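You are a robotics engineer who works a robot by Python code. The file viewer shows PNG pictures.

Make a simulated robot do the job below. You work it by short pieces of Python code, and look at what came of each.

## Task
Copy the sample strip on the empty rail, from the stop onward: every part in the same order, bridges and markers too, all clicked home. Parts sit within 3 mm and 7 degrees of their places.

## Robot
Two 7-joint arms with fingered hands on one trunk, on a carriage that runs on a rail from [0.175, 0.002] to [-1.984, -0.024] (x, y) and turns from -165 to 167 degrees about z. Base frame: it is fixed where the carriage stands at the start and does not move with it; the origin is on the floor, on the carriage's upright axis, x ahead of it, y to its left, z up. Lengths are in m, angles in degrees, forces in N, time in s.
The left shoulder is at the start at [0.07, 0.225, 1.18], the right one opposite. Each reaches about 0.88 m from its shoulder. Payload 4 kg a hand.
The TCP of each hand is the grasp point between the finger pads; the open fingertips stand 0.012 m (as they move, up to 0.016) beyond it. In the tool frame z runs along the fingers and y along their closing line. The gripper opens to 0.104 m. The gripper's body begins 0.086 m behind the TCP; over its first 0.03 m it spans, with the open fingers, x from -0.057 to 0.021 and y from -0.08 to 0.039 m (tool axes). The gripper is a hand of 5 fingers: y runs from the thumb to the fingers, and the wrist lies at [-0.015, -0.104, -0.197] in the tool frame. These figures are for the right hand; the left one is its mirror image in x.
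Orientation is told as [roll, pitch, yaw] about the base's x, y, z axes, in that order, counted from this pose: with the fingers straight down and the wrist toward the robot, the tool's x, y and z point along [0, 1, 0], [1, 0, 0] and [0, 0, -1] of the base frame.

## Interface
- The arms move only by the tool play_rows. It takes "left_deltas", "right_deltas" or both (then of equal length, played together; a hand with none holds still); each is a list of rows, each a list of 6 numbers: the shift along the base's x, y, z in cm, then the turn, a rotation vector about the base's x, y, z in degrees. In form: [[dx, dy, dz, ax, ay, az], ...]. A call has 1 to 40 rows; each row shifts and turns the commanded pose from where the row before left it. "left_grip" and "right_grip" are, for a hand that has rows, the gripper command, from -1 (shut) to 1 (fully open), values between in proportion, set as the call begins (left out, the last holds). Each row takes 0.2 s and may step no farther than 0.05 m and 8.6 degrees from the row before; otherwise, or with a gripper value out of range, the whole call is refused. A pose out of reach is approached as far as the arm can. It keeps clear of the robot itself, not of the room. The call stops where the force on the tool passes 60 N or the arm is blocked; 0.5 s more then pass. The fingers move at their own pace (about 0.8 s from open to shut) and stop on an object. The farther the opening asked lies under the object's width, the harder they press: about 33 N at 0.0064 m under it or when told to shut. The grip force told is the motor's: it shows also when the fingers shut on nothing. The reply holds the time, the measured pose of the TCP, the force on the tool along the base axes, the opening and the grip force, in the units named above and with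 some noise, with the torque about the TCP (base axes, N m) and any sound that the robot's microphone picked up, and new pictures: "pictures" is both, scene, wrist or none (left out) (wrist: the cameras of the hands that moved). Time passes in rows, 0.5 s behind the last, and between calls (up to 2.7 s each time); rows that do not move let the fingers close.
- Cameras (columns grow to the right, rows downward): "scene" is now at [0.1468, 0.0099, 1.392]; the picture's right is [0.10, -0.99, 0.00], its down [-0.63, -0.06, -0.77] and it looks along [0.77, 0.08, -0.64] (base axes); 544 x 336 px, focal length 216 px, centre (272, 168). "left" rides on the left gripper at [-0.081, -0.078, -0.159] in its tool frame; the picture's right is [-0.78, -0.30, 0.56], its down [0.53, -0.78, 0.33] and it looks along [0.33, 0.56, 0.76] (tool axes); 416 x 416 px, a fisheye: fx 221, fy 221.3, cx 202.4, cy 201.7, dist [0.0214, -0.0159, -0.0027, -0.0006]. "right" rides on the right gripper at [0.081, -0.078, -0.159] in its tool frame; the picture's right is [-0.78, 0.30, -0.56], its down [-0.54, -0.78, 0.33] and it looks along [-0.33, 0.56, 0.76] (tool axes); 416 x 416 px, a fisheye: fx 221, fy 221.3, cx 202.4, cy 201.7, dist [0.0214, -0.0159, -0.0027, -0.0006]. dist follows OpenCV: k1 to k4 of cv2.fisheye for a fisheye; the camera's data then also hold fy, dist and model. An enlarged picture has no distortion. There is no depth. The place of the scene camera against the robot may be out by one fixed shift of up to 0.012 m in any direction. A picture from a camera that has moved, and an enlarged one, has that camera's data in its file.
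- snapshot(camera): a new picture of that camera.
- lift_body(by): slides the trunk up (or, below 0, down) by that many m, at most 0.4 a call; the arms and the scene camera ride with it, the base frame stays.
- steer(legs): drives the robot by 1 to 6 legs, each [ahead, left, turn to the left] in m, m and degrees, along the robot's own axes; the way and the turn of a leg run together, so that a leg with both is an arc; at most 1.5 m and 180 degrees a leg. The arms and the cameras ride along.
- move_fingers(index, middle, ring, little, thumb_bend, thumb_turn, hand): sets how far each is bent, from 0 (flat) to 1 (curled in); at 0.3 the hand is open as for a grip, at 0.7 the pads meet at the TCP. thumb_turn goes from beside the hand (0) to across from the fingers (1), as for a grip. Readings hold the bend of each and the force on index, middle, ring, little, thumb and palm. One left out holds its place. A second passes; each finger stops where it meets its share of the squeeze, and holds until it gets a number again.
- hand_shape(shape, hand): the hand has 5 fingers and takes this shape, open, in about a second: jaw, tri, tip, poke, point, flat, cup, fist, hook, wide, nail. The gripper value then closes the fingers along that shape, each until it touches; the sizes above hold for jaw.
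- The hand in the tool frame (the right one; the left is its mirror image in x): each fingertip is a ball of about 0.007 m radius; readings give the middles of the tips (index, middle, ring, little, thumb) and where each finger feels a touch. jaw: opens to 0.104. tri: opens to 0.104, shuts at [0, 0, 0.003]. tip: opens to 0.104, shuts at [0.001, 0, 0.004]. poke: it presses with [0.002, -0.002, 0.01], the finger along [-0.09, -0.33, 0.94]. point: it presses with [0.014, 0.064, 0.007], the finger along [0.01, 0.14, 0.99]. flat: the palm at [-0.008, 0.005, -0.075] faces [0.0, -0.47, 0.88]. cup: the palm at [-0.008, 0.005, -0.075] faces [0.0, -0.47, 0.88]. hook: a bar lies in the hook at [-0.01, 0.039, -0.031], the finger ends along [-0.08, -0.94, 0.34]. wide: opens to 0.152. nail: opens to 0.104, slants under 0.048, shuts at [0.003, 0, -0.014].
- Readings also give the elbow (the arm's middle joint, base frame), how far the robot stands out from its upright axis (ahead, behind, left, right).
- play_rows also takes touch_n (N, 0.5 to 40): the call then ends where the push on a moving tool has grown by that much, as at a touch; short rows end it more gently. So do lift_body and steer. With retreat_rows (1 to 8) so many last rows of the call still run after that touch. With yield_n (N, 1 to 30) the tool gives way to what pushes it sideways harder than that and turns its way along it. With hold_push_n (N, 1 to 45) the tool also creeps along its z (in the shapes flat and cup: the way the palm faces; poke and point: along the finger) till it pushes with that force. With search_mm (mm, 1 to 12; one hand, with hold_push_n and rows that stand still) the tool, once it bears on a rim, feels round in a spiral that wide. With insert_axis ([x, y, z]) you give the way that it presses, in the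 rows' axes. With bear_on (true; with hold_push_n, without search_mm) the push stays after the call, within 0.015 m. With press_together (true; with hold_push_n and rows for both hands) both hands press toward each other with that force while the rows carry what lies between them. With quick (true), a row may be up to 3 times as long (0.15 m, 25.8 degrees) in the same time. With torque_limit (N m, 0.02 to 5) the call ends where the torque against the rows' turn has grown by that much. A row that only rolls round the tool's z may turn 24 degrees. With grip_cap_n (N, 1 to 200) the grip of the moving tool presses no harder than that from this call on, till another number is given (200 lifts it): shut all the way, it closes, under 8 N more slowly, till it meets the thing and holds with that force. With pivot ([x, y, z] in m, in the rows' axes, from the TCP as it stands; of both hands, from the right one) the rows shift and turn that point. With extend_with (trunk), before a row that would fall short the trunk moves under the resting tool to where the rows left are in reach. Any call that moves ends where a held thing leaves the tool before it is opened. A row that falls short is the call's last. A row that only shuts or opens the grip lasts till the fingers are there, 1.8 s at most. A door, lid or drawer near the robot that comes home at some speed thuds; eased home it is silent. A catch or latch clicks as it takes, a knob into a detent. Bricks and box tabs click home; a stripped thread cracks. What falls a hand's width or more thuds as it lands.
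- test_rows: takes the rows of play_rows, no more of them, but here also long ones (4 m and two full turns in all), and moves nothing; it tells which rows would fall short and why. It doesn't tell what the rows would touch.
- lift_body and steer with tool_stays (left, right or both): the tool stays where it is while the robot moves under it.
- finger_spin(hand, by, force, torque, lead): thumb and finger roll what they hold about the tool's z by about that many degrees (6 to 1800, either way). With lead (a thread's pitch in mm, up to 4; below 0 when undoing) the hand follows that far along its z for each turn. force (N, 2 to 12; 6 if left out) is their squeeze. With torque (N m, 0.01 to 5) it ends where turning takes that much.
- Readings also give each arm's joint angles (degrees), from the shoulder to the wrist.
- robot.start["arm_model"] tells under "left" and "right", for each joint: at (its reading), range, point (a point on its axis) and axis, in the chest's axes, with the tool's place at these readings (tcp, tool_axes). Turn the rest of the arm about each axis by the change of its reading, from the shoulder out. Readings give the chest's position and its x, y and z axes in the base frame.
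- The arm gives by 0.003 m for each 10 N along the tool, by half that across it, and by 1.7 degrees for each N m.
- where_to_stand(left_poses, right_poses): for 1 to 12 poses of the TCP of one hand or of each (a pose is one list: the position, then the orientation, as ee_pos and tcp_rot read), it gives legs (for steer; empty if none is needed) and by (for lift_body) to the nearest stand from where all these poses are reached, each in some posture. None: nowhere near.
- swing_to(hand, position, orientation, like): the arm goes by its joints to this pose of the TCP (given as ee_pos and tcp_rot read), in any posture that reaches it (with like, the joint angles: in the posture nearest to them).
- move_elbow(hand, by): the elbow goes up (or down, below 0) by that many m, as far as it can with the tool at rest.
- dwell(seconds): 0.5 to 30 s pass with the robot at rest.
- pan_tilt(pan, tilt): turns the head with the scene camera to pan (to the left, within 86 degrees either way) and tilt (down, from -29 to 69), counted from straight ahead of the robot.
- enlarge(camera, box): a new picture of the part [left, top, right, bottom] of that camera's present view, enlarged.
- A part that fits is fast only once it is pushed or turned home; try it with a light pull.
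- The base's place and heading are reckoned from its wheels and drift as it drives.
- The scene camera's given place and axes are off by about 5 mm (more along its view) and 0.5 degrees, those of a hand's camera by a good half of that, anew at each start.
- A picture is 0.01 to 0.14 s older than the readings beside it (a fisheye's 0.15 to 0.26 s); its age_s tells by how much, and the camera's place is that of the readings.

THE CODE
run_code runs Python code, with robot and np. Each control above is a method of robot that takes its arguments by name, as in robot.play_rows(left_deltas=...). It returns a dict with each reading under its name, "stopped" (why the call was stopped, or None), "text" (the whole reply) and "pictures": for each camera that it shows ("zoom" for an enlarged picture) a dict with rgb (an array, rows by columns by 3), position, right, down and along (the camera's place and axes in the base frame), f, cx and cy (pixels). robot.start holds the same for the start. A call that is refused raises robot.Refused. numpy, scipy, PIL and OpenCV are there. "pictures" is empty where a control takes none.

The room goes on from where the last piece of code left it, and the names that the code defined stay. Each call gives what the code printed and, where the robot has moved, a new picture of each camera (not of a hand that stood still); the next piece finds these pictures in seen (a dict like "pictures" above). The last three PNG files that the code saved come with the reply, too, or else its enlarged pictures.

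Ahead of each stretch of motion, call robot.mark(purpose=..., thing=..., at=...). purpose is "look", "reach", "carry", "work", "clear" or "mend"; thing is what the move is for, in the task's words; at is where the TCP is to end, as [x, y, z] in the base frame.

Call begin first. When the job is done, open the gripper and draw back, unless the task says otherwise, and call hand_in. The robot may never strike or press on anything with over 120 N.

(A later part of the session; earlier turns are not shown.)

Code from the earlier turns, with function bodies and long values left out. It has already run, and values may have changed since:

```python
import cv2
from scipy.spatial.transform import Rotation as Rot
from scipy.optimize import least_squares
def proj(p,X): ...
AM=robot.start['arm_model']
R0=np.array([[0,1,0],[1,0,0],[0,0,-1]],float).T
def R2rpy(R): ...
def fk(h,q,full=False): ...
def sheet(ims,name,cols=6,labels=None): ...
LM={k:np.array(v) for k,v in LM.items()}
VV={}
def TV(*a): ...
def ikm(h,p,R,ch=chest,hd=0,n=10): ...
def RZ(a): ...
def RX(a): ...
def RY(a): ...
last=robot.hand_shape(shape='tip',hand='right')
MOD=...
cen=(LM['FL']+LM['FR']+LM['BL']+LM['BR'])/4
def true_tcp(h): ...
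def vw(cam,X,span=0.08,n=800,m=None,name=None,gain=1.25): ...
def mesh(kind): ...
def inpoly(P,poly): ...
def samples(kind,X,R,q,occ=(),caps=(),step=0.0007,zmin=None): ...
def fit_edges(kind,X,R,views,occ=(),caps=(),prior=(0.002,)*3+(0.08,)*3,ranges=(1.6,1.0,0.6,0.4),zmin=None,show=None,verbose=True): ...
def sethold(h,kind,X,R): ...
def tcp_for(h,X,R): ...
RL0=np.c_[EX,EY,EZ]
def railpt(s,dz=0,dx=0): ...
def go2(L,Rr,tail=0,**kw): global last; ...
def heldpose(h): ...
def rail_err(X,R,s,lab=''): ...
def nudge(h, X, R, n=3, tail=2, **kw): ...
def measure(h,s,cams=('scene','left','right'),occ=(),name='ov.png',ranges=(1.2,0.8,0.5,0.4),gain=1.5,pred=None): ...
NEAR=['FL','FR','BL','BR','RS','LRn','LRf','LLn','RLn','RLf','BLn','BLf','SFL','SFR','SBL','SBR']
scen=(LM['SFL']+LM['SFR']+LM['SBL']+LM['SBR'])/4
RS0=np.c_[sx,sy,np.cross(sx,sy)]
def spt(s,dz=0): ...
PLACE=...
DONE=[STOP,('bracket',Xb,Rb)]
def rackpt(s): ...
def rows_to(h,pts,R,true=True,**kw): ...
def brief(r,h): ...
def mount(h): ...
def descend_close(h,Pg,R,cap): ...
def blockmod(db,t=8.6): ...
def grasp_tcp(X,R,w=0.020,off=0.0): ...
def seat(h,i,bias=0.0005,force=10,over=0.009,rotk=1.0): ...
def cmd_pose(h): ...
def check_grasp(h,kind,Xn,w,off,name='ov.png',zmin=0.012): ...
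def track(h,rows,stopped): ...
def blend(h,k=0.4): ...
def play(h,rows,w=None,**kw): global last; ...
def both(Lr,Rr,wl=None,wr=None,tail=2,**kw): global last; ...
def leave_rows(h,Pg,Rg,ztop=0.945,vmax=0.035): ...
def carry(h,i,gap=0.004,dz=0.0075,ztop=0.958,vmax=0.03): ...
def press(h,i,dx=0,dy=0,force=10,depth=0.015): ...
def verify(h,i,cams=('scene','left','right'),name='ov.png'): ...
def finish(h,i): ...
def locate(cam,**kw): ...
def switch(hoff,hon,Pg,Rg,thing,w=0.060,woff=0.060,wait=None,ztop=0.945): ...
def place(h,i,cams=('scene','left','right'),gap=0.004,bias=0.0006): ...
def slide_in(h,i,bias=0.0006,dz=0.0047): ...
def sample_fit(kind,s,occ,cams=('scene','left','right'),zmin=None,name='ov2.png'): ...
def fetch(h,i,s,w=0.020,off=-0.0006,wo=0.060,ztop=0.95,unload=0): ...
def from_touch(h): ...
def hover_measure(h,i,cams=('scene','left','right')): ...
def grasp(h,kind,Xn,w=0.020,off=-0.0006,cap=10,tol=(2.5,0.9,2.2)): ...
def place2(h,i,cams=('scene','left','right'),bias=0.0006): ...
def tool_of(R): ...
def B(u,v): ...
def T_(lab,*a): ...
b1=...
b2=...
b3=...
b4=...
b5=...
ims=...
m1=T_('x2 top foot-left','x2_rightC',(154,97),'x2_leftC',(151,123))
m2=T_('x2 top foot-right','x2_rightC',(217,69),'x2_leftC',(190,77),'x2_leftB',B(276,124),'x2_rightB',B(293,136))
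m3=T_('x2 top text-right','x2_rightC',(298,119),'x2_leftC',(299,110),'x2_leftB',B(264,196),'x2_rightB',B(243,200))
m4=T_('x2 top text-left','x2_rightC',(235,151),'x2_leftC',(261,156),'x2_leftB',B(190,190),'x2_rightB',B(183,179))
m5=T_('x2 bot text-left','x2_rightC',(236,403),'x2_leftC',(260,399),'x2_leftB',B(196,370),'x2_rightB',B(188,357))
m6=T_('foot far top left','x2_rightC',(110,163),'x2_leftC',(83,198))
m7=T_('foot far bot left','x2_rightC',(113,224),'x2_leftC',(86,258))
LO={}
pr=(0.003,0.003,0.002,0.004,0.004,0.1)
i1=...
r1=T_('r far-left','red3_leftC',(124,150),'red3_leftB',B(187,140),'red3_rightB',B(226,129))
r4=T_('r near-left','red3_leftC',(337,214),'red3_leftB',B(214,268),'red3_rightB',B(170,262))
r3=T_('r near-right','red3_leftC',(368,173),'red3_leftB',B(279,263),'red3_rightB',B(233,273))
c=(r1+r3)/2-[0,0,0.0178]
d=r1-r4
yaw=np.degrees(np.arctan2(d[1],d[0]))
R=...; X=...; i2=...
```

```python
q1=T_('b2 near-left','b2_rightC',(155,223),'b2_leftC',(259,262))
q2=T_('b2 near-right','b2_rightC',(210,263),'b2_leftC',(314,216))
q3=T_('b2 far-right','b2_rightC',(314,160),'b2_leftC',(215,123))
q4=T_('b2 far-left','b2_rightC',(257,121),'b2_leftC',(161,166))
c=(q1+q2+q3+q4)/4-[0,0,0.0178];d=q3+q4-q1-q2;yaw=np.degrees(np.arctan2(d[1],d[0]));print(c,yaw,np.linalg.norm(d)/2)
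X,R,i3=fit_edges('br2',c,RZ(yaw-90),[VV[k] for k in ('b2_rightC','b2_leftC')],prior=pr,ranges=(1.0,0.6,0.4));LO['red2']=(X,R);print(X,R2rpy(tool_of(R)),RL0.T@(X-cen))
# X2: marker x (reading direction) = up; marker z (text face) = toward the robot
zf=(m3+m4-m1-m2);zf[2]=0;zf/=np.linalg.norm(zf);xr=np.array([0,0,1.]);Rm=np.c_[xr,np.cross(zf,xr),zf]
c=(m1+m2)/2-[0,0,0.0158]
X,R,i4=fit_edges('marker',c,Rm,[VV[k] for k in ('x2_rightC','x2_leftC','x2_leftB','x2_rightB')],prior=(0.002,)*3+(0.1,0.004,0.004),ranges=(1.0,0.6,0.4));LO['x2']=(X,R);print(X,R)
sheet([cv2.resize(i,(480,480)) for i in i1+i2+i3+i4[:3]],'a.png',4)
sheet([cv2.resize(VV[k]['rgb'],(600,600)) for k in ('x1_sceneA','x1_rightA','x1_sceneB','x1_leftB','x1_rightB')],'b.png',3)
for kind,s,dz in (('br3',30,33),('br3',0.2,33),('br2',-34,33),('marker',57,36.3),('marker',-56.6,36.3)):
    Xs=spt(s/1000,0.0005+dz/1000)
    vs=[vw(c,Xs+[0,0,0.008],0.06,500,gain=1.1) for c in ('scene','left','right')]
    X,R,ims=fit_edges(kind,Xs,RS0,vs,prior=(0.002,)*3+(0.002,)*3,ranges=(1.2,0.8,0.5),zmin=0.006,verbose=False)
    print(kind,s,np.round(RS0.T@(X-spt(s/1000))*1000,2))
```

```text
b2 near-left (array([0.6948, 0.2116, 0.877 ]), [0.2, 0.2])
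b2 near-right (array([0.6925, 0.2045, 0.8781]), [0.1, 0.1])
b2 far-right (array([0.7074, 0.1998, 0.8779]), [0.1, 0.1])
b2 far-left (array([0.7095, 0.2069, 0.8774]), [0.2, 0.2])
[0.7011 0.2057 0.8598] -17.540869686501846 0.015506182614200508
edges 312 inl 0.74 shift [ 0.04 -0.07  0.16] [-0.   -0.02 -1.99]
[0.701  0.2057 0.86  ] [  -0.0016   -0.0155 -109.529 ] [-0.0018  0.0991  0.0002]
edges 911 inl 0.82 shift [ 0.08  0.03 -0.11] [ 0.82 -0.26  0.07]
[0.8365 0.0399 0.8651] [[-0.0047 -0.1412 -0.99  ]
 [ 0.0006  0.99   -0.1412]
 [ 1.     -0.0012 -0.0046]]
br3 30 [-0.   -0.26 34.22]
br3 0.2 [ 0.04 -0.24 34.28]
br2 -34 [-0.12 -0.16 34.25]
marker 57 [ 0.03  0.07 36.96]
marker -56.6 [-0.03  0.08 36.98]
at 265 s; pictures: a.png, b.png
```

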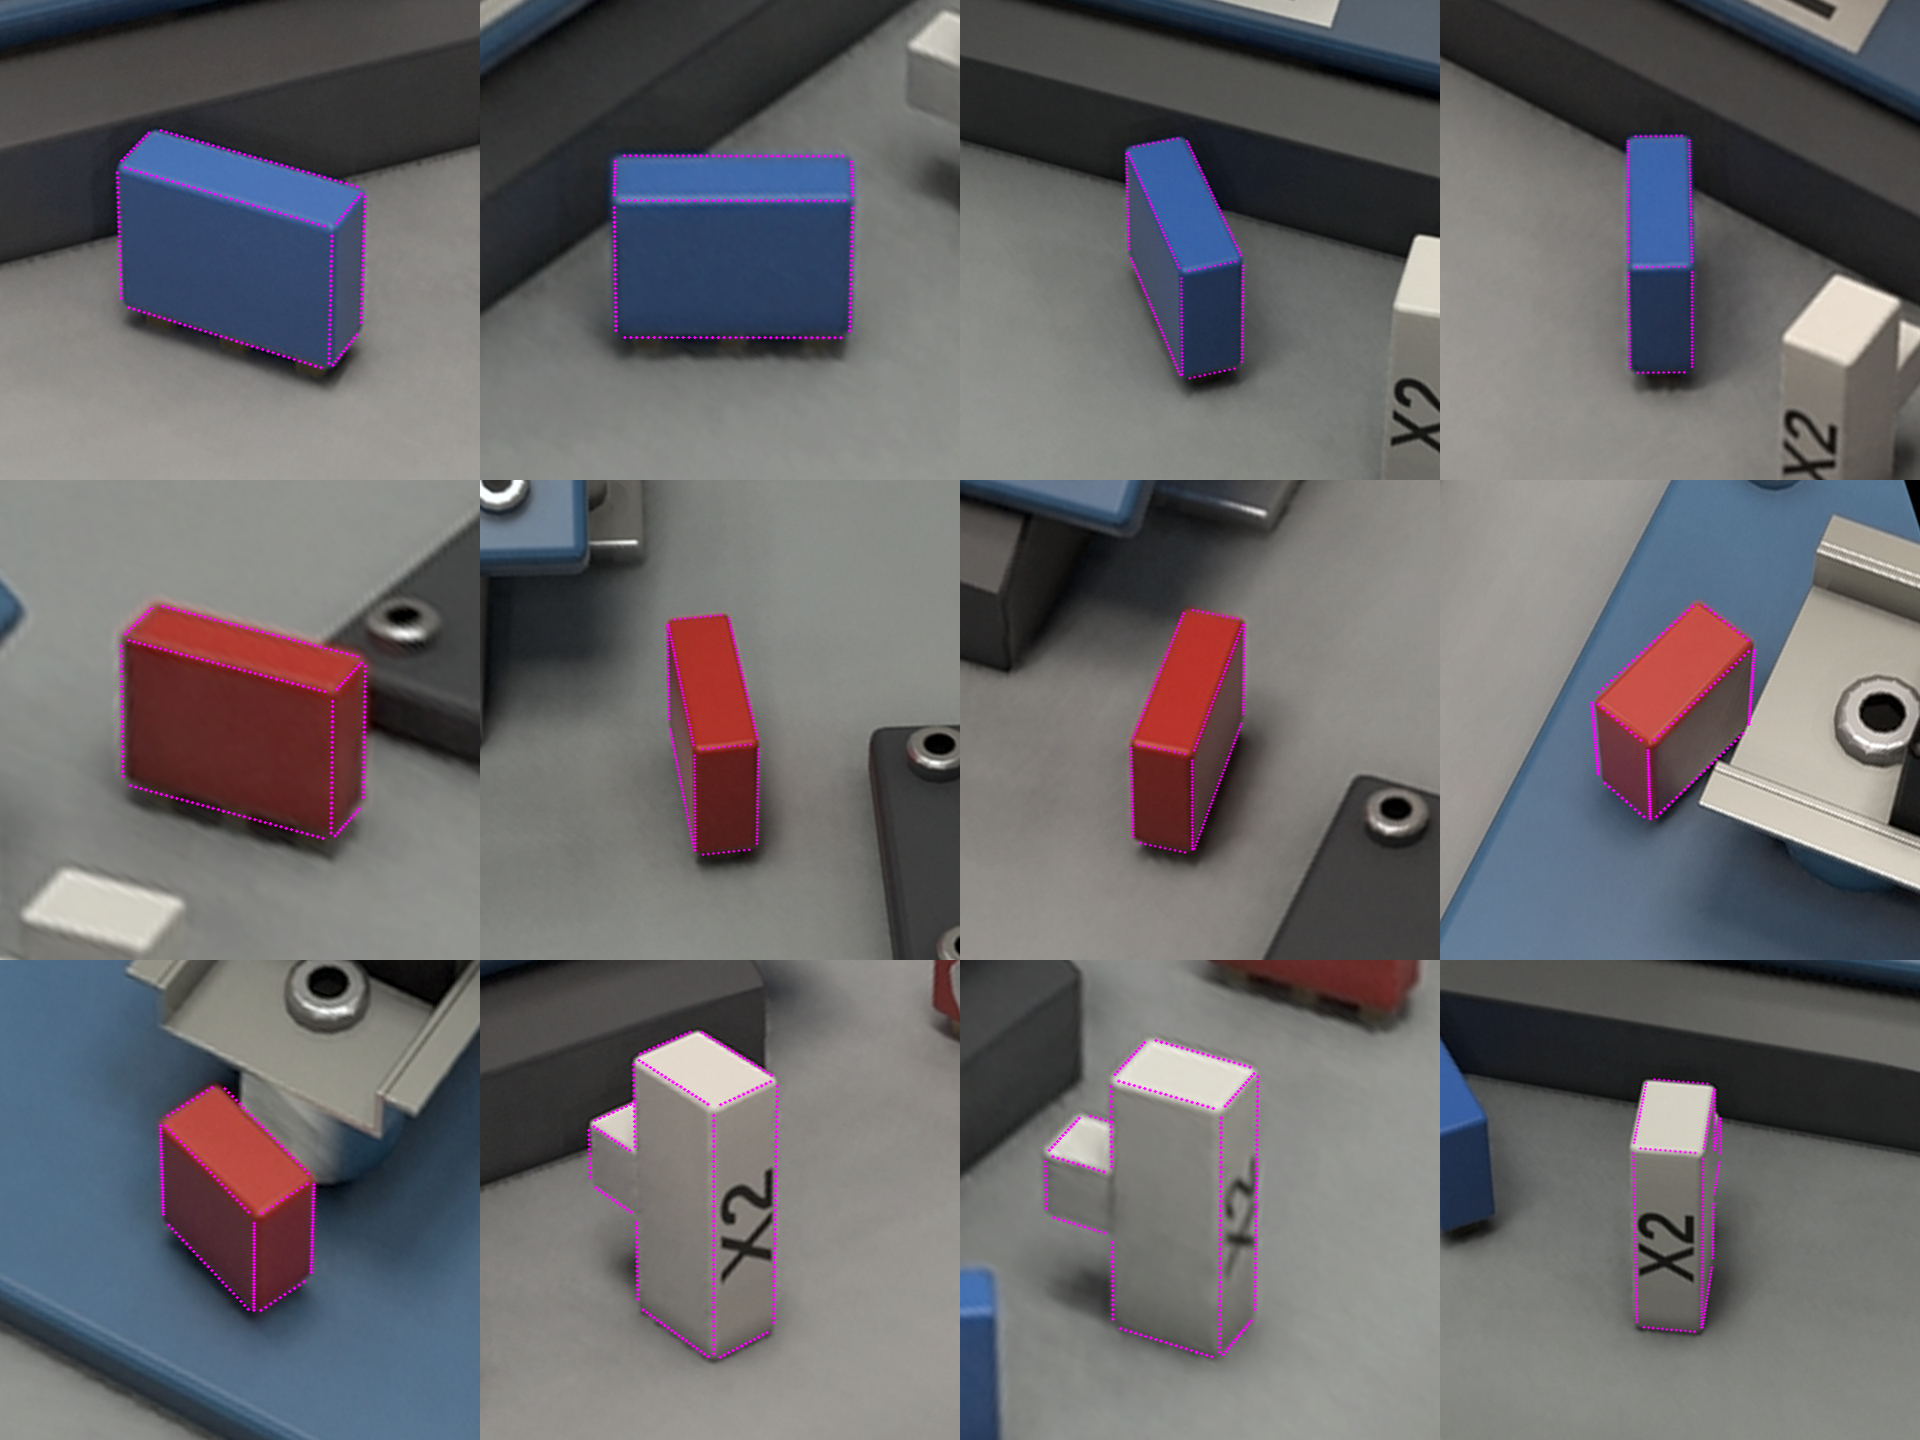

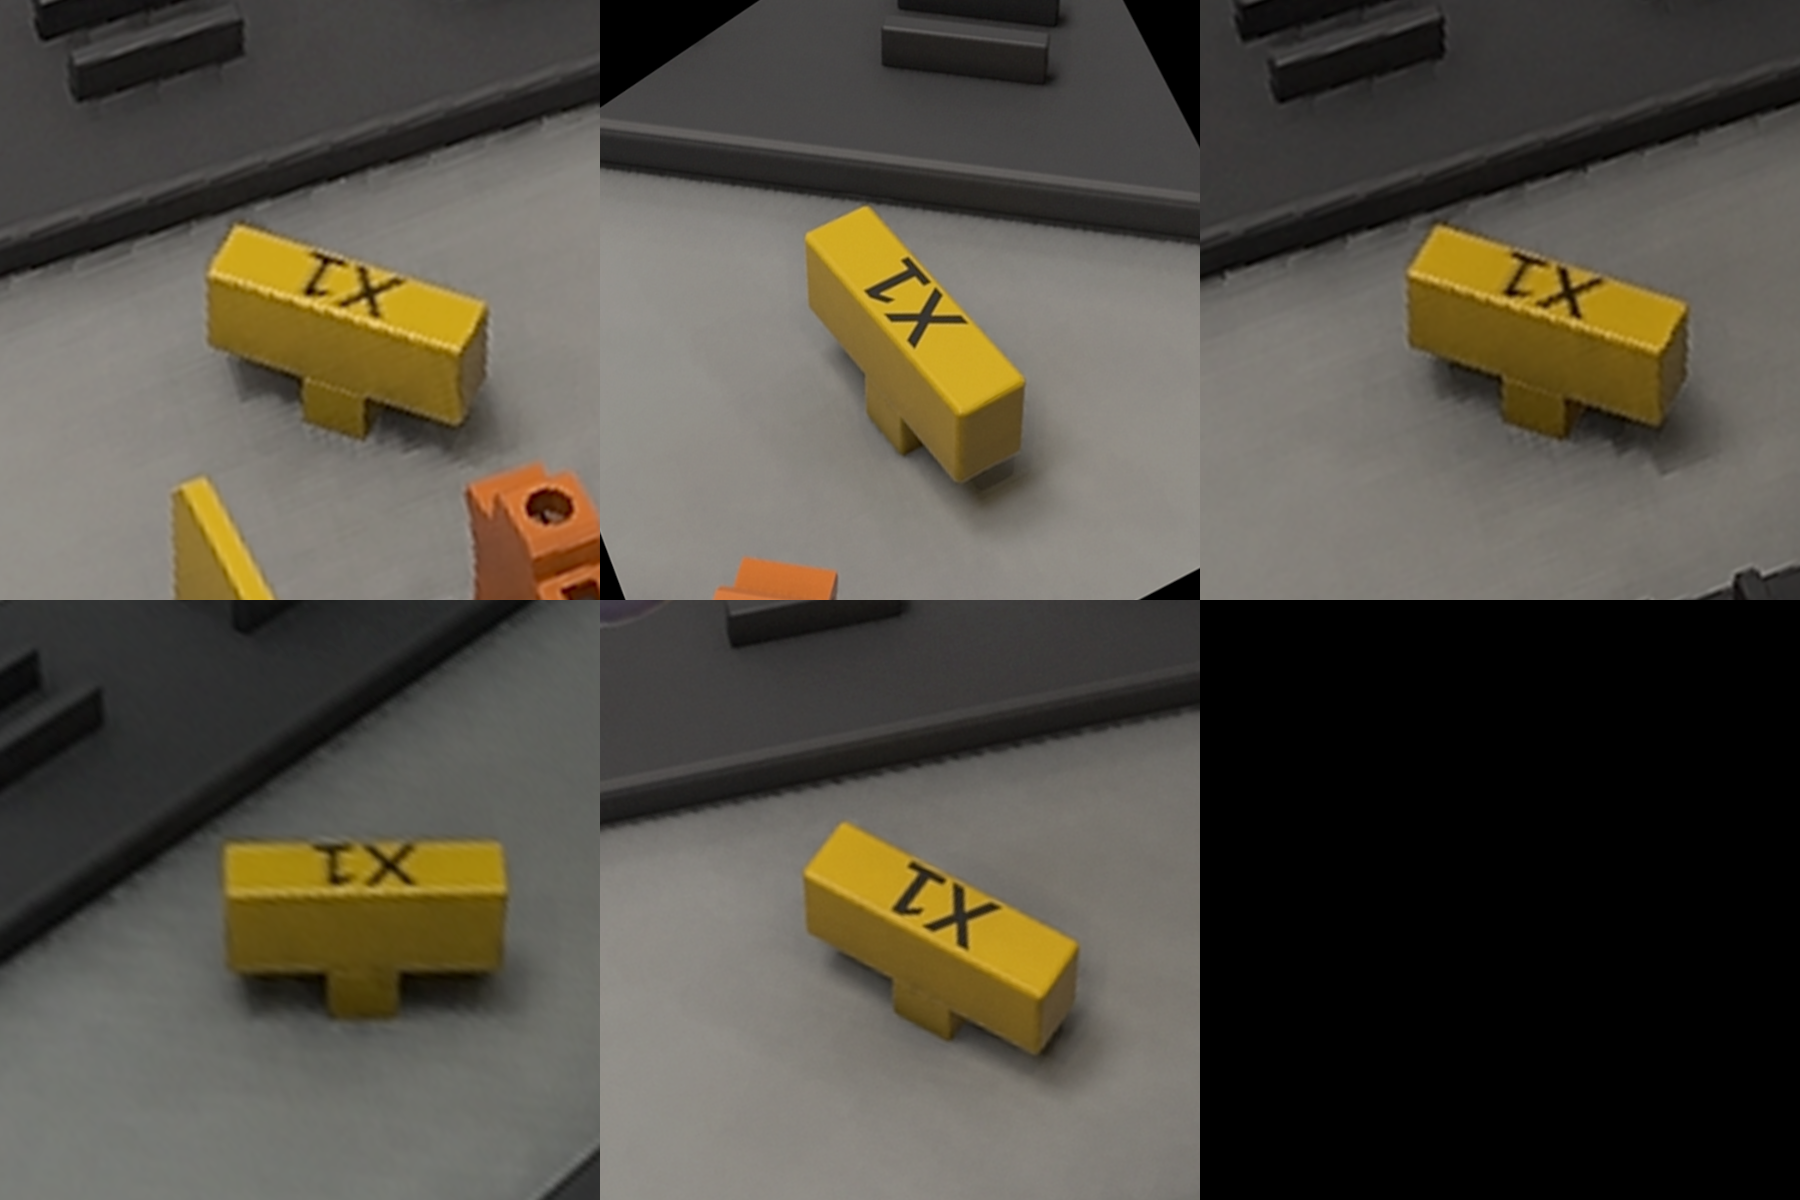

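```python
print('scen',scen,R2rpy(tool_of(RS0)),spt(0),spt(-0.09),spt(0.09))
c1=T_('x1 far-left','x1_sceneB',(205,272),'x1_leftB',(223,292),'x1_rightB',(204,274))
c2=T_('x1 far-right','x1_sceneB',(237,224),'x1_leftB',(225,242),'x1_rightB',(243,221))
c3=T_('x1 near-right','x1_sceneB',(489,303),'x1_leftB',(504,241),'x1_rightB',(479,340))
c4=T_('x1 near-left','x1_sceneB',(461,351),'x1_leftB',(508,290),'x1_rightB',(440,395))
c=(c1+c2+c3+c4)/4-[0,0,0.0126];d=c1+c2-c3-c4;yaw=np.degrees(np.arctan2(d[1],d[0]))
X,R,i5=fit_edges('marker',c,RZ(yaw),[VV[k] for k in ('x1_rightA','x1_sceneB','x1_leftB','x1_rightB')],prior=pr,ranges=(1.0,0.6,0.4));LO['x1']=(X,R);print(X,R2rpy(tool_of(R)))
ims=[vw(c,np.array([0.875,0.035,0.87]),0.16,900,name='st_'+c,gain=1.5)['rgb'] for c in ('left','right')]
sheet(ims,'a.png',2)
```

```text
scen [0.9082 0.1086 0.908 ] [ -0.0347 -34.9773   0.6462] [0.8965 0.1085 0.9247] [0.8974 0.0185 0.9248] [0.8955 0.1985 0.9247]
x1 far-left (array([ 0.7863, -0.1668,  0.8697]), [0.2, 0.1, 0.3])
x1 far-right (array([ 0.792 , -0.1729,  0.8699]), [0.0, 0.0, 0.0])
x1 near-right (array([ 0.7692, -0.195 ,  0.8702]), [0.1, 0.4, 0.4])
x1 near-left (array([ 0.7634, -0.189 ,  0.8701]), [0.1, 0.3, 0.3])
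edges 886 inl 0.85 shift [-0.1   0.12 -0.06] [-0.18  0.03  0.2 ]
[ 0.7776 -0.1809  0.8573] [-0.1826  0.0319 44.2093]
at 265 s; pictures: a.png
```

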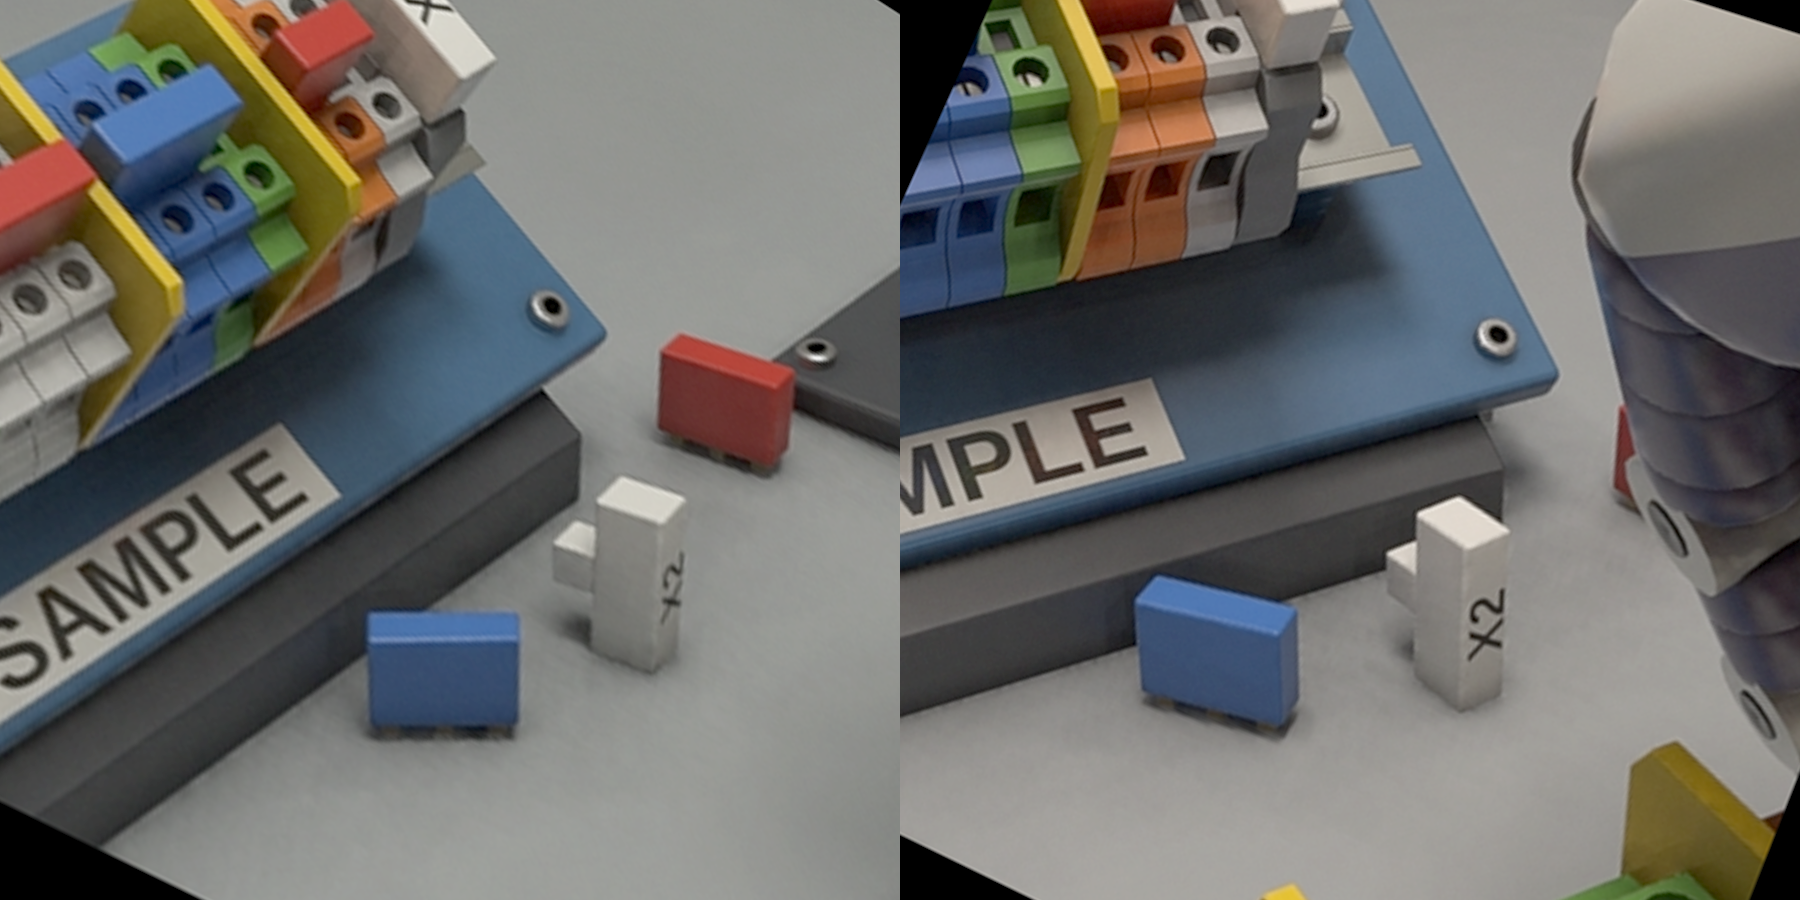

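```python
print('plate corner',TV('st_left',(606,332),'st_right',(659,374)),'stand top',TV('st_left',(581,432),'st_right',(603,467)),'stand up',TV('st_left',(543,389),'st_right',(580,416)))
def hand_model(h,tips=None):
    # capsules in the tool frame
    f=np.array(last[h+'_fingertips']) if tips is None else tips;sg=1 if h=='left' else -1;i,t=np.array(f[0]),np.array(f[4]);A=lambda x,y,z:np.array([x*sg,y,z])
    Lc=[(i,i+[0,0.012,-0.014],0.0078),(i+[0,0.012,-0.014],i+[0,0.021,-0.036],0.0105),(i+[0,0.021,-0.036],A(-0.008,0.026,-0.085),0.012),
        (t,t+[0,-0.010,-0.019],0.0088),(t+[0,-0.010,-0.019],t+[0,-0.012,-0.05],0.012),(t+[0,-0.011,-0.056],A(0,-0.035,-0.105),0.021),
        (A(0.009,0.003,-0.036),A(0.009,0.026,-0.04),0.011),(A(0.026,0.0,-0.043),A(0.026,0.024,-0.047),0.011),(A(0.041,-0.002,-0.052),A(0.045,0.018,-0.057),0.0105),
        (A(0.009,0.026,-0.04),A(0.011,0.026,-0.088),0.012),(A(0.026,0.024,-0.047),A(0.029,0.022,-0.09),0.012),(A(0.045,0.018,-0.057),A(0.046,0.014,-0.095),0.011),
        (A(-0.004,0.018,-0.098),A(0.0,-0.05,-0.15),0.018),(A(0.04,0.008,-0.102),A(0.033,-0.05,-0.15),0.018),(A(0.018,0.015,-0.1),A(0.015,-0.05,-0.15),0.018),
        (A(0.015,-0.06,-0.16),A(0.015,-0.104,-0.197),0.036),(A(-0.081,-0.084,-0.168),A(-0.081,-0.088,-0.174),0.02),(A(-0.081,-0.086,-0.17),A(0,-0.09,-0.18),0.012)]
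    return Lc
def draw_caps(q,h):
    P,R=true_tcp(h);im=q['rgb'].copy()
    for a,b,r in hand_model(h):
        a=P+R@a;b=P+R@b;ua,ub=proj(q,a),proj(q,b);ra=r*q['f']/((a-q['position'])@q['along']);rb=r*q['f']/((b-q['position'])@q['along'])
        m=np.zeros(im.shape[:2],np.uint8)
        for t in np.linspace(0,1,20): cv2.circle(m,tuple(np.round(ua+(ub-ua)*t).astype(int)),int(round(ra+(rb-ra)*t)),255,-1)
        cs,_=cv2.findContours(m,cv2.RETR_EXTERNAL,cv2.CHAIN_APPROX_NONE);cv2.drawContours(im,cs,-1,(0,255,255),1)
    return im
locate('left',names=NEAR);locate('right',names=NEAR);locate('scene')
ims=[]
for c,h in (('scene','left'),('left','right'),('scene','right')):
    P,R=true_tcp(h);q=vw(c,P+R@[0,-0.03,-0.09],0.28,660,name='hm',gain=1.4);ims+= [q['rgb'].copy(),draw_caps(q,h)]
sheet([ims[k] for k in (0,2,4,1,3,5)],'a.png',3)
```

```text
plate corner (array([ 0.8723, -0.0072,  0.8762]), [0.1, 0.1]) stand top (array([0.866 , 0.0083, 0.8641]), [0.2, 0.2]) stand up (array([0.8753, 0.0078, 0.8697]), [0.1, 0.1])
at 265 s; pictures: a.png
```

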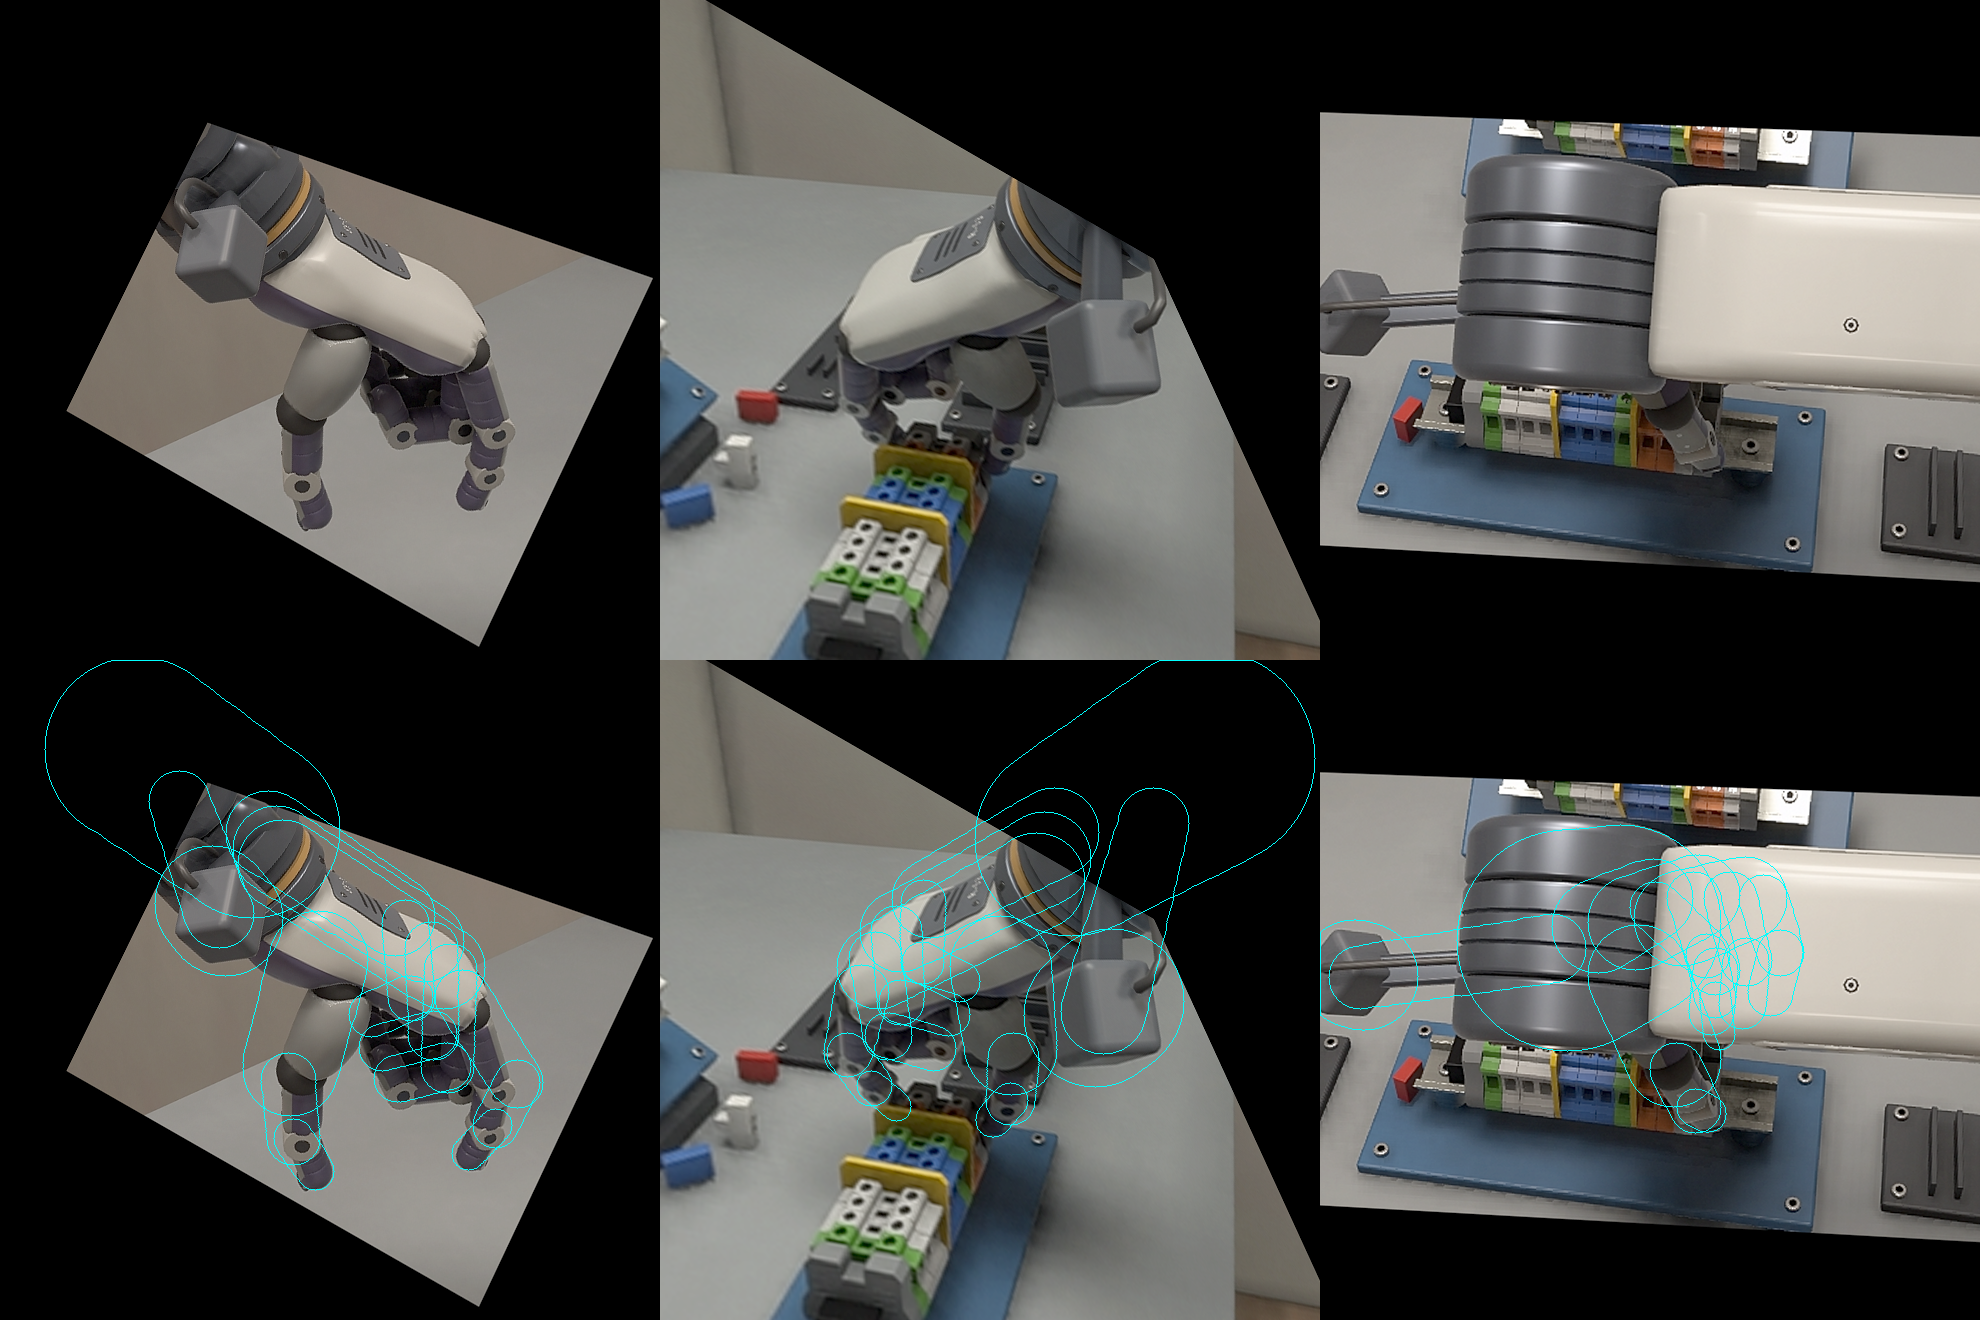

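```python
def sd_prism(kind,X,R,Pts):
    pr,t=MOD[kind];pr=np.array(pr,float)/1000;L=(Pts-X)@R;p=L[:,[0,2]];a=pr;b=np.roll(pr,-1,0);e=b-a
    v=p[:,None]-a[None];tt=np.clip((v*e).sum(2)/(e*e).sum(1),0,1);d=np.linalg.norm(v-tt[...,None]*e,axis=2).min(1)
    d=np.where(inpoly(p,pr),-d,d);dy=np.abs(L[:,1])-t/2000
    return np.where((d>0)&(dy>0),np.hypot(d,dy),np.maximum(d,dy))
MOD['bplate']=([(-50,-7),(50,-7),(50,0),(-50,0)],232.0)
MOD['stand']=([(-42,-59),(50,-59),(50,15),(-33,-38),(-42,-43.5)],201.0)
MOD['rack']=([(-40,0),(40,0),(40,16),(-40,16)],260.0)
MOD['table']=([(-300,-20),(300,-20),(300,0),(-300,0)],1400.0)
print(RS0.T@(np.array([0.8723,-0.0072,0.8762])-scen), {k:np.round(v,4) for k,v in LM.items()} if isinstance(LM,dict) and not isinstance(list(LM.values())[0],(tuple,dict)) else LM)
```

```text
[-0.0487 -0.1154 -0.0048] {'FL': array([0.6626, 0.2104, 0.8598]), 'FR': array([0.6649, 0.0019, 0.8598]), 'BL': array([0.7428, 0.2112, 0.8598]), 'BR': array([0.7451, 0.0027, 0.8598]), 'RS': array([0.7047, 0.0284, 0.8814]), 'LRn': array([0.6781, 0.2586, 0.8598]), 'LRf': array([0.7261, 0.2591, 0.8598]), 'LLn': array([0.6746, 0.5546, 0.8598]), 'RLn': array([ 0.6815, -0.049 ,  0.8598]), 'RLf': array([ 0.7296, -0.0486,  0.8598]), 'RRn': array([ 0.6848, -0.3106,  0.859 ]), 'BLn': array([ 0.8189, -0.0507,  0.8598]), 'BLf': array([ 0.853 , -0.0503,  0.8598]), 'BRn': array([ 0.8216, -0.3056,  0.8598]), 'BRf': array([ 0.8558, -0.3052,  0.8598]), 'SFL': array([0.8742, 0.2124, 0.8849]), 'SFR': array([0.8765, 0.0041, 0.885 ]), 'SBL': array([0.9399, 0.2132, 0.9309]), 'SBR': array([0.9422, 0.0048, 0.931 ]), '_bchl': array([0.8771, 0.4996, 0.8581]), '_bchr': array([0.9002, 0.4734, 0.8581]), '_bnl': array([0.9041, 0.5056, 0.8582]), '_bfb': array([0.8708, 0.5002, 0.8493])}
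at 265 s; pictures: none, as the robot has not moved
```

```python
TOP={'red3':('br3',30.0,34.25),'blue':('br3',0.2,34.25),'red2':('br2',-34.0,34.25),'x1':('marker',57.0,37.0),'x2':('marker',-56.6,37.0)}
def seat(n,dz=0): k,s,z=TOP[n];return railpt(s/1000,z/1000+dz)
def obstacles(skip=()):
    O=[('s_'+k,k,spt(s/1000,0.0005),RS0) for k,s in PLACE]+[('s_'+n,k,spt(s/1000,z/1000),RS0) for n,(k,s,z) in TOP.items()]
    O+=[('s_plate','bplate',scen+RS0@[0,0,-0.0025],RS0),('stand','stand',scen,RL0),('s_rail','rail',spt(0,0.0043),RS0),('s_stop','stop',spt(0.068,0),RS0)]
    O+=[('w_%s%d'%(k,i),k,X,R) for i,(k,X,R) in enumerate(DONE)]+[('w_plate','bplate',cen-[0,0,0.0025],RL0),('w_rail','rail',railpt(0,0.0043),RL0),('w_stop','stop',railpt(0.068,0),RL0)]
    O+=[('rrack','rack',np.array([0.707,-0.18,0.849]),RL0),('brack','rack',np.array([0.8375,-0.178,0.849]),RL0),('lrack','rack',np.array([0.70,0.39,0.849]),RL0),('table','table',np.array([0.85,0,0.8492]),RL0)]
    O+=[(n,TOP[n][0],X,R) for n,(X,R) in LO.items()]
    return [o for o in O if o[0] not in skip]
MOD['rack']=([(-29,0),(29,0),(29,15),(-29,15)],272.0)
CN=['itip','imid','iprox','ttip','tprox','thenar','mid','ring','little','midp','ringp','littlep','palm1','palm2','palm3','wrist','cam','boom']
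def clear(h,P,R,w,skip=(),top=3):
    tips=np.zeros((5,3));tips[0]=[0,w/2+0.007,0.004];tips[4]=[0,-w/2-0.007,0.003];out=[]
    HM=hand_model(h,tips);sg=1 if h=='left' else -1;HM[15]=(np.array([0.015*sg,-0.054,-0.154]),HM[15][1],0.036)
    Pts=np.concatenate([P+np.linspace(a,b,9)@R.T for a,b,r in HM]);rr=np.repeat([r for a,b,r in HM],9)
    for n,k,X,Ro in obstacles(skip):
        d=sd_prism(k,X,Ro,Pts)-rr;j=np.argmin(d);out.append((round(d[j]*1000,1),n,CN[j//9]))
    out.sort();return [(float(a),b,c) for a,b,c in out[:top]]
def gpose(n,yaw,roll,pitch,pt):
    X,R=LO[n];Rg=RZ(yaw)@RX(roll)@RY(pitch)@R0
    return X+R@pt-Rg@[0,-0.001,0.0037],Rg
ch=np.array(last['chest position'])
def tryg(h,n,yaw,roll,pitch,pt,w):
    P,R=gpose(n,yaw,roll,pitch,np.array(pt));c=clear(h,P,R,w,skip=(n,))
    k=ikm(h,P,R,ch,n=2);Rp=RL0@(LO[n][1]@RZ(FL.get((h,n),0))).T@R;Pp=seat(n)+RL0@(LO[n][1]@RZ(FL.get((h,n),0))).T@(P-LO[n][0]);k2=ikm(h,Pp,Rp,ch,n=2)
    print(h,n,yaw,roll,pitch,c,'ik',k[0],round(-k[1]),'| place',np.round(R2rpy(Rp)),clear(h,Pp,Rp,w-0.006,skip=(n,),top=2),k2[0],round(-k2[1]))
FL={('right','red3'):180,('right','blue'):180}
for roll in (0,-10,-20,-30):
    for pitch in (0,-10): tryg('right','red3',96.7,roll,pitch,[0,0,0.0135],0.022)
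FL[('right','blue')]=180
for roll in (-20,-30,-40):
    tryg('right','blue',129.8,roll,0,[0,0,0.0135],0.020)
for roll in (20,30,40):
    for pitch in (0,-10,10): tryg('left','blue',-50.2,roll,pitch,[0,0,0.0135],0.020)
```

```text
right red3 96.7 0 0 [(-5.2, 'brack', 'ttip'), (0.9, 's_rail', 'ringp'), (8.0, 's_plate', 'imid')] ik 38.4 0 | place [0. 0. 1.] [(1.7, 'w_block4', 'ttip'), (2.6, 'w_block3', 'ttip')] 0.0 22
right red3 96.7 0 -10 [(-6.9, 'brack', 'ttip'), (5.0, 'table', 'ttip'), (8.9, 's_plate', 'imid')] ik 8.0 0 | place [  0. -10.   1.] [(-0.8, 'w_block4', 'ttip'), (0.4, 'w_block3', 'ttip')] 0.0 17
right red3 96.7 -10 0 [(-5.3, 'brack', 'ttip'), (6.1, 's_rail', 'ringp'), (8.0, 'table', 'ttip')] ik 25.2 0 | place [-10.   0.   1.] [(1.6, 'w_block4', 'ttip'), (2.5, 'w_block3', 'ttip')] 0.0 16
right red3 96.7 -10 -10 [(-6.9, 'brack', 'ttip'), (5.1, 'table', 'ttip'), (11.3, 'stand', 'itip')] ik 0.0 0 | place [-10. -10.   2.] [(-0.8, 'w_block4', 'ttip'), (0.3, 'w_block5', 'ttip')] 0.0 17
right red3 96.7 -20 0 [(-5.3, 'brack', 'ttip'), (7.9, 'table', 'ttip'), (10.2, 'stand', 'itip')] ik 9.1 0 | place [-20.   0.   1.] [(1.6, 'w_block4', 'ttip'), (2.5, 'w_block3', 'ttip')] 0.0 10
right red3 96.7 -20 -10 [(-6.9, 'brack', 'ttip'), (5.2, 'table', 'ttip'), (11.7, 'stand', 'itip')] ik 0.0 3 | place [-20.  -9.   4.] [(-0.7, 'w_block4', 'ttip'), (0.2, 'w_block5', 'ttip')] 0.0 12
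right red3 96.7 -30 0 [(-5.3, 'brack', 'ttip'), (7.9, 'table', 'ttip'), (10.2, 'stand', 'itip')] ik 0.0 0 | place [-30.   0.   1.] [(1.6, 'w_block4', 'ttip'), (2.4, 'w_block3', 'ttip')] 0.0 4
right red3 96.7 -30 -10 [(-6.9, 'brack', 'ttip'), (5.3, 'table', 'ttip'), (12.1, 'stand', 'itip')] ik 0.0 6 | place [-30.  -9.   6.] [(-0.6, 'w_block4', 'ttip'), (0.2, 'w_block5', 'ttip')] 0.0 6
right blue 129.8 -20 0 [(-6.3, 's_plate', 'little'), (-4.7, 's_block', 'little'), (-2.9, 's_block', 'little')] ik 25.7 0 | place [-20.  -0.   1.] [(1.6, 'w_block8', 'ttip'), (2.4, 'w_block7', 'ttip')] 0.0 14
right blue 129.8 -30 0 [(-0.1, 's_plate', 'little'), (2.0, 's_block', 'little'), (3.4, 's_block', 'little')] ik 0.0 0 | place [-30.  -0.   1.] [(1.5, 'w_block8', 'ttip'), (2.3, 'w_block7', 'ttip')] 0.0 9
right blue 129.8 -40 0 [(-0.6, 'x2', 'tprox'), (5.8, 'stand', 'ttip'), (8.1, 'table', 'ttip')] ik 0.0 0 | place [-40.  -0.   1.] [(1.4, 'w_block8', 'ttip'), (2.2, 'w_block7', 'ttip')] 0.0 3
left blue -50.2 20 0 [(-13.2, 's_block', 'little'), (-11.3, 's_plate', 'little'), (-11.0, 's_block', 'littlep')] ik 0.0 48 | place [20.  0.  1.] [(1.6, 'w_block8', 'ttip'), (2.5, 'w_block9', 'ttip')] 0.0 9
left blue -50.2 20 -10 [(-11.8, 's_plate', 'little'), (-10.8, 's_block', 'littlep'), (-9.9, 's_block', 'little')] ik 0.0 51 | place [20. -9. -3.] [(-0.5, 'w_block8', 'ttip'), (0.4, 'w_block7', 'ttip')] 0.0 9
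left blue -50.2 20 10 [(-15.4, 's_bracket', 'ringp'), (-14.7, 's_block', 'little'), (-11.8, 's_x2', 'ringp')] ik 0.0 44 | place [20. 10.  4.] [(-0.8, 'w_block8', 'itip'), (0.1, 'w_block7', 'itip')] 0.0 8
left blue -50.2 30 0 [(-9.1, 's_block', 'littlep'), (-8.4, 's_block', 'littlep'), (-5.5, 's_block', 'little')] ik 0.0 48 | place [30.  0.  1.] [(1.6, 'w_block8', 'ttip'), (2.4, 'w_block9', 'ttip')] 0.0 5
left blue -50.2 30 -10 [(-3.4, 's_plate', 'little'), (-1.9, 's_block', 'littlep'), (-1.8, 's_block', 'littlep')] ik 0.0 51 | place [30. -8. -4.] [(-0.4, 'w_block8', 'ttip'), (0.4, 'w_block7', 'ttip')] 0.0 4
left blue -50.2 30 10 [(-14.8, 's_block', 'littlep'), (-13.1, 's_x2', 'littlep'), (-10.7, 's_block', 'little')] ik 0.0 43 | place [30.  9.  6.] [(-0.6, 'w_block8', 'itip'), (0.1, 'w_block7', 'itip')] 0.0 5
left blue -50.2 40 0 [(-0.4, 's_block', 'littlep'), (0.1, 's_bracket', 'littlep'), (1.6, 's_block', 'littlep')] ik 0.0 47 | place [40.  0.  1.] [(1.5, 'w_block8', 'ttip'), (2.3, 'w_block9', 'ttip')] 0.0 1
left blue -50.2 40 -10 [(2.0, 'x2', 'imid'), (6.0, 'table', 'ttip'), (7.0, 'stand', 'itip')] ik 0.0 51 | place [40. -7. -6.] [(-0.2, 'w_block8', 'ttip'), (0.5, 'w_block7', 'ttip')] 0.0 0
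left blue -50.2 40 10 [(-7.7, 's_bracket', 'littlep'), (-6.6, 's_block', 'littlep'), (-4.7, 's_x2', 'littlep')] ik 0.0 42 | place [40.  8.  7.] [(-0.3, 'w_block8', 'itip'), (0.2, 'w_block7', 'itip')] 0.0 1
at 265 s; pictures: none, as the robot has not moved
```

```python
MOD['rack']=([(-29,0),(29,0),(29,9),(-29,9)],272.0)
def ikb(h,p,R,ch,hd=0,n=3):
    # best joint margin over the arm's redundancy
    m=AM[h];lo,hi=np.array(m['range']).T;Rz=RZ(-hd);pos=Rz@(np.array(p)-ch);Rr=Rz@R;mid=(lo+hi)/2;hw=(hi-lo)/2;rs=np.random.RandomState(1);out=[]
    def f(q):
        pp,RR=fk(h,q);mg=hw-np.abs(q-mid)
        return np.r_[(pp-pos)*1000,Rot.from_matrix(RR@Rr.T).as_rotvec()*200,0.03*np.maximum(0,35-mg)]
    for i in range(n):
        q0=np.clip(np.array(last[h+'_joint angles'])+(rs.randn(7)*25 if i else 0),lo+5,hi-5)
        s=least_squares(f,q0,bounds=(lo,hi),max_nfev=60);mg=hw-np.abs(s.x-mid);out.append((np.linalg.norm(s.fun[:6])>0.5,-mg.min(),np.linalg.norm(s.fun[:6]),int(np.argmin(mg))+1,np.round(s.x)))
    out.sort(key=lambda t:t[:2]);o=out[0];return ('FAIL%.0f'%o[2] if o[0] else 'm%d(j%d)'%(-o[1],o[3])),o[4]
def tryg(h,n,yaw,roll,pitch,pt,w,flip=0,n_=2):
    P,R=gpose(n,yaw,roll,pitch,np.array(pt));c=clear(h,P,R,w,skip=(n,'table'))
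    T=RL0@(LO[n][1]@RZ(flip)).T;Rp=T@R;Pp=seat(n)+T@(P-LO[n][0])
    print(h,n,yaw,roll,pitch,c,ikb(h,P,R,ch,n=n_)[0],'| place',np.round(R2rpy(Rp)),clear(h,Pp,Rp,w-0.006,skip=(n,),top=1),ikb(h,Pp,Rp,ch,n=n_)[0])
for roll,pitch in ((0,0),(-10,0),(-15,-10),(-25,0)): tryg('right','red3',96.7,roll,pitch,[0,0,0.0138],0.018,180)
for roll,pitch in ((0,0),(10,0),(20,0)): tryg('left','red3',-83.3,roll,pitch,[0,0,0.0138],0.018,0)
for roll,pitch in ((0,0),(10,0),(20,0),(30,0),(15,-8)): tryg('right','blue',-50.2,roll,pitch,[0,0,0.0138],0.018,0)
for roll,pitch in ((0,0),(15,0)): tryg('right','red3',-83.3,roll,pitch,[0,0,0.0138],0.018,0)
for roll in (-35,-45,-50): tryg('right','x2',98.1,roll,0,[0.001,0,0.0085],0.018,0)
```

```text
right red3 96.7 0 0 [(0.8, 'brack', 'ttip'), (0.9, 's_rail', 'ringp'), (7.8, 's_plate', 'imid')] FAIL38 | place [0. 0. 1.] [(1.9, 'w_block4', 'itip')] m21(j2)
right red3 96.7 -10 0 [(0.8, 'brack', 'ttip'), (6.1, 's_rail', 'ringp'), (10.2, 's_plate', 'imid')] FAIL25 | place [-10.   0.   1.] [(1.9, 'w_block4', 'ttip')] m14(j2)
right red3 96.7 -15 -10 [(-1.1, 'brack', 'ttip'), (11.8, 's_plate', 'itip'), (12.4, 'stand', 'itip')] m0(j3) | place [-15. -10.   3.] [(-0.1, 'w_block4', 'ttip')] m11(j2)
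right red3 96.7 -25 0 [(0.8, 'brack', 'ttip'), (11.3, 'stand', 'itip'), (12.7, 's_plate', 'itip')] m0(j3) | place [-25.   0.   1.] [(1.9, 'w_block4', 'ttip')] m4(j2)
left red3 -83.3 0 0 [(0.1, 'brack', 'itip'), (7.5, 's_plate', 'tprox'), (11.2, 'stand', 'ttip')] m24(j2) | place [-0. -0.  1.] [(1.9, 'w_block4', 'ttip')] m26(j4)
left red3 -83.3 10 0 [(0.1, 'brack', 'itip'), (10.1, 's_plate', 'ttip'), (11.7, 'stand', 'ttip')] m32(j2) | place [10. -0.  1.] [(1.9, 'w_block4', 'ttip')] m28(j4)
left red3 -83.3 20 0 [(0.1, 'brack', 'itip'), (11.2, 's_plate', 'ttip'), (11.9, 'stand', 'ttip')] m36(j2) | place [20. -0.  1.] [(1.9, 'w_block4', 'ttip')] m29(j6)
right blue -50.2 0 0 [(-13.1, 's_block', 'iprox'), (-12.3, 's_bracket', 'iprox'), (-10.8, 's_red2', 'palm1')] m0(j2) | place [-0.  0.  1.] [(1.9, 'w_block8', 'itip')] m26(j2)
right blue -50.2 10 0 [(-9.4, 's_x2', 'iprox'), (-5.8, 's_bracket', 'iprox'), (-1.8, 's_block', 'iprox')] m11(j2) | place [10.  0.  1.] [(1.9, 'w_block8', 'itip')] m32(j2)
right blue -50.2 20 0 [(1.6, 's_plate', 'imid'), (3.8, 's_x2', 'iprox'), (5.4, 's_bracket', 'iprox')] m17(j2) | place [20.  0.  1.] [(1.9, 'w_block8', 'itip')] m33(j5)
right blue -50.2 30 0 [(3.2, 's_plate', 'imid'), (4.9, 'x2', 'imid'), (5.6, 'stand', 'itip')] m20(j2) | place [30.  0.  1.] [(1.9, 'w_block8', 'ttip')] m24(j5)
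right blue -50.2 15 -8 [(3.8, 's_x2', 'iprox'), (3.9, 's_plate', 'imid'), (4.9, 's_block', 'iprox')] m10(j2) | place [15. -8. -1.] [(0.3, 'w_block8', 'ttip')] m26(j5)
right red3 -83.3 0 0 [(0.1, 'brack', 'itip'), (7.5, 's_plate', 'tprox'), (11.2, 'stand', 'ttip')] FAIL8 | place [-0. -0.  1.] [(1.9, 'w_block4', 'ttip')] m21(j2)
right red3 -83.3 15 0 [(0.1, 'brack', 'itip'), (10.7, 's_plate', 'ttip'), (11.8, 'stand', 'ttip')] m14(j2) | place [15. -0.  1.] [(1.9, 'w_block4', 'ttip')] m30(j2)
right x2 98.1 -35 0 [(5.9, 'blue', 'itip'), (20.9, 's_x2', 'littlep'), (22.6, 's_bracket', 'little')] m5(j3) | place [55.  0. 91.] [(-1.6, 'w_plate11', 'imid')] FAIL16
right x2 98.1 -45 0 [(5.9, 'blue', 'itip'), (16.8, 'w_bracket15', 'palm1'), (17.4, 'w_block14', 'palm1')] m9(j5) | place [45.  0. 91.] [(-0.1, 'w_plate11', 'imid')] FAIL119
right x2 98.1 -50 0 [(5.8, 'blue', 'itip'), (8.2, 'w_bracket15', 'palm1'), (9.2, 'w_block14', 'palm1')] m1(j5) | place [40.  0. 91.] [(0.6, 'w_plate11', 'imid')] FAIL119
at 265 s; pictures: none, as the robot has not moved
```

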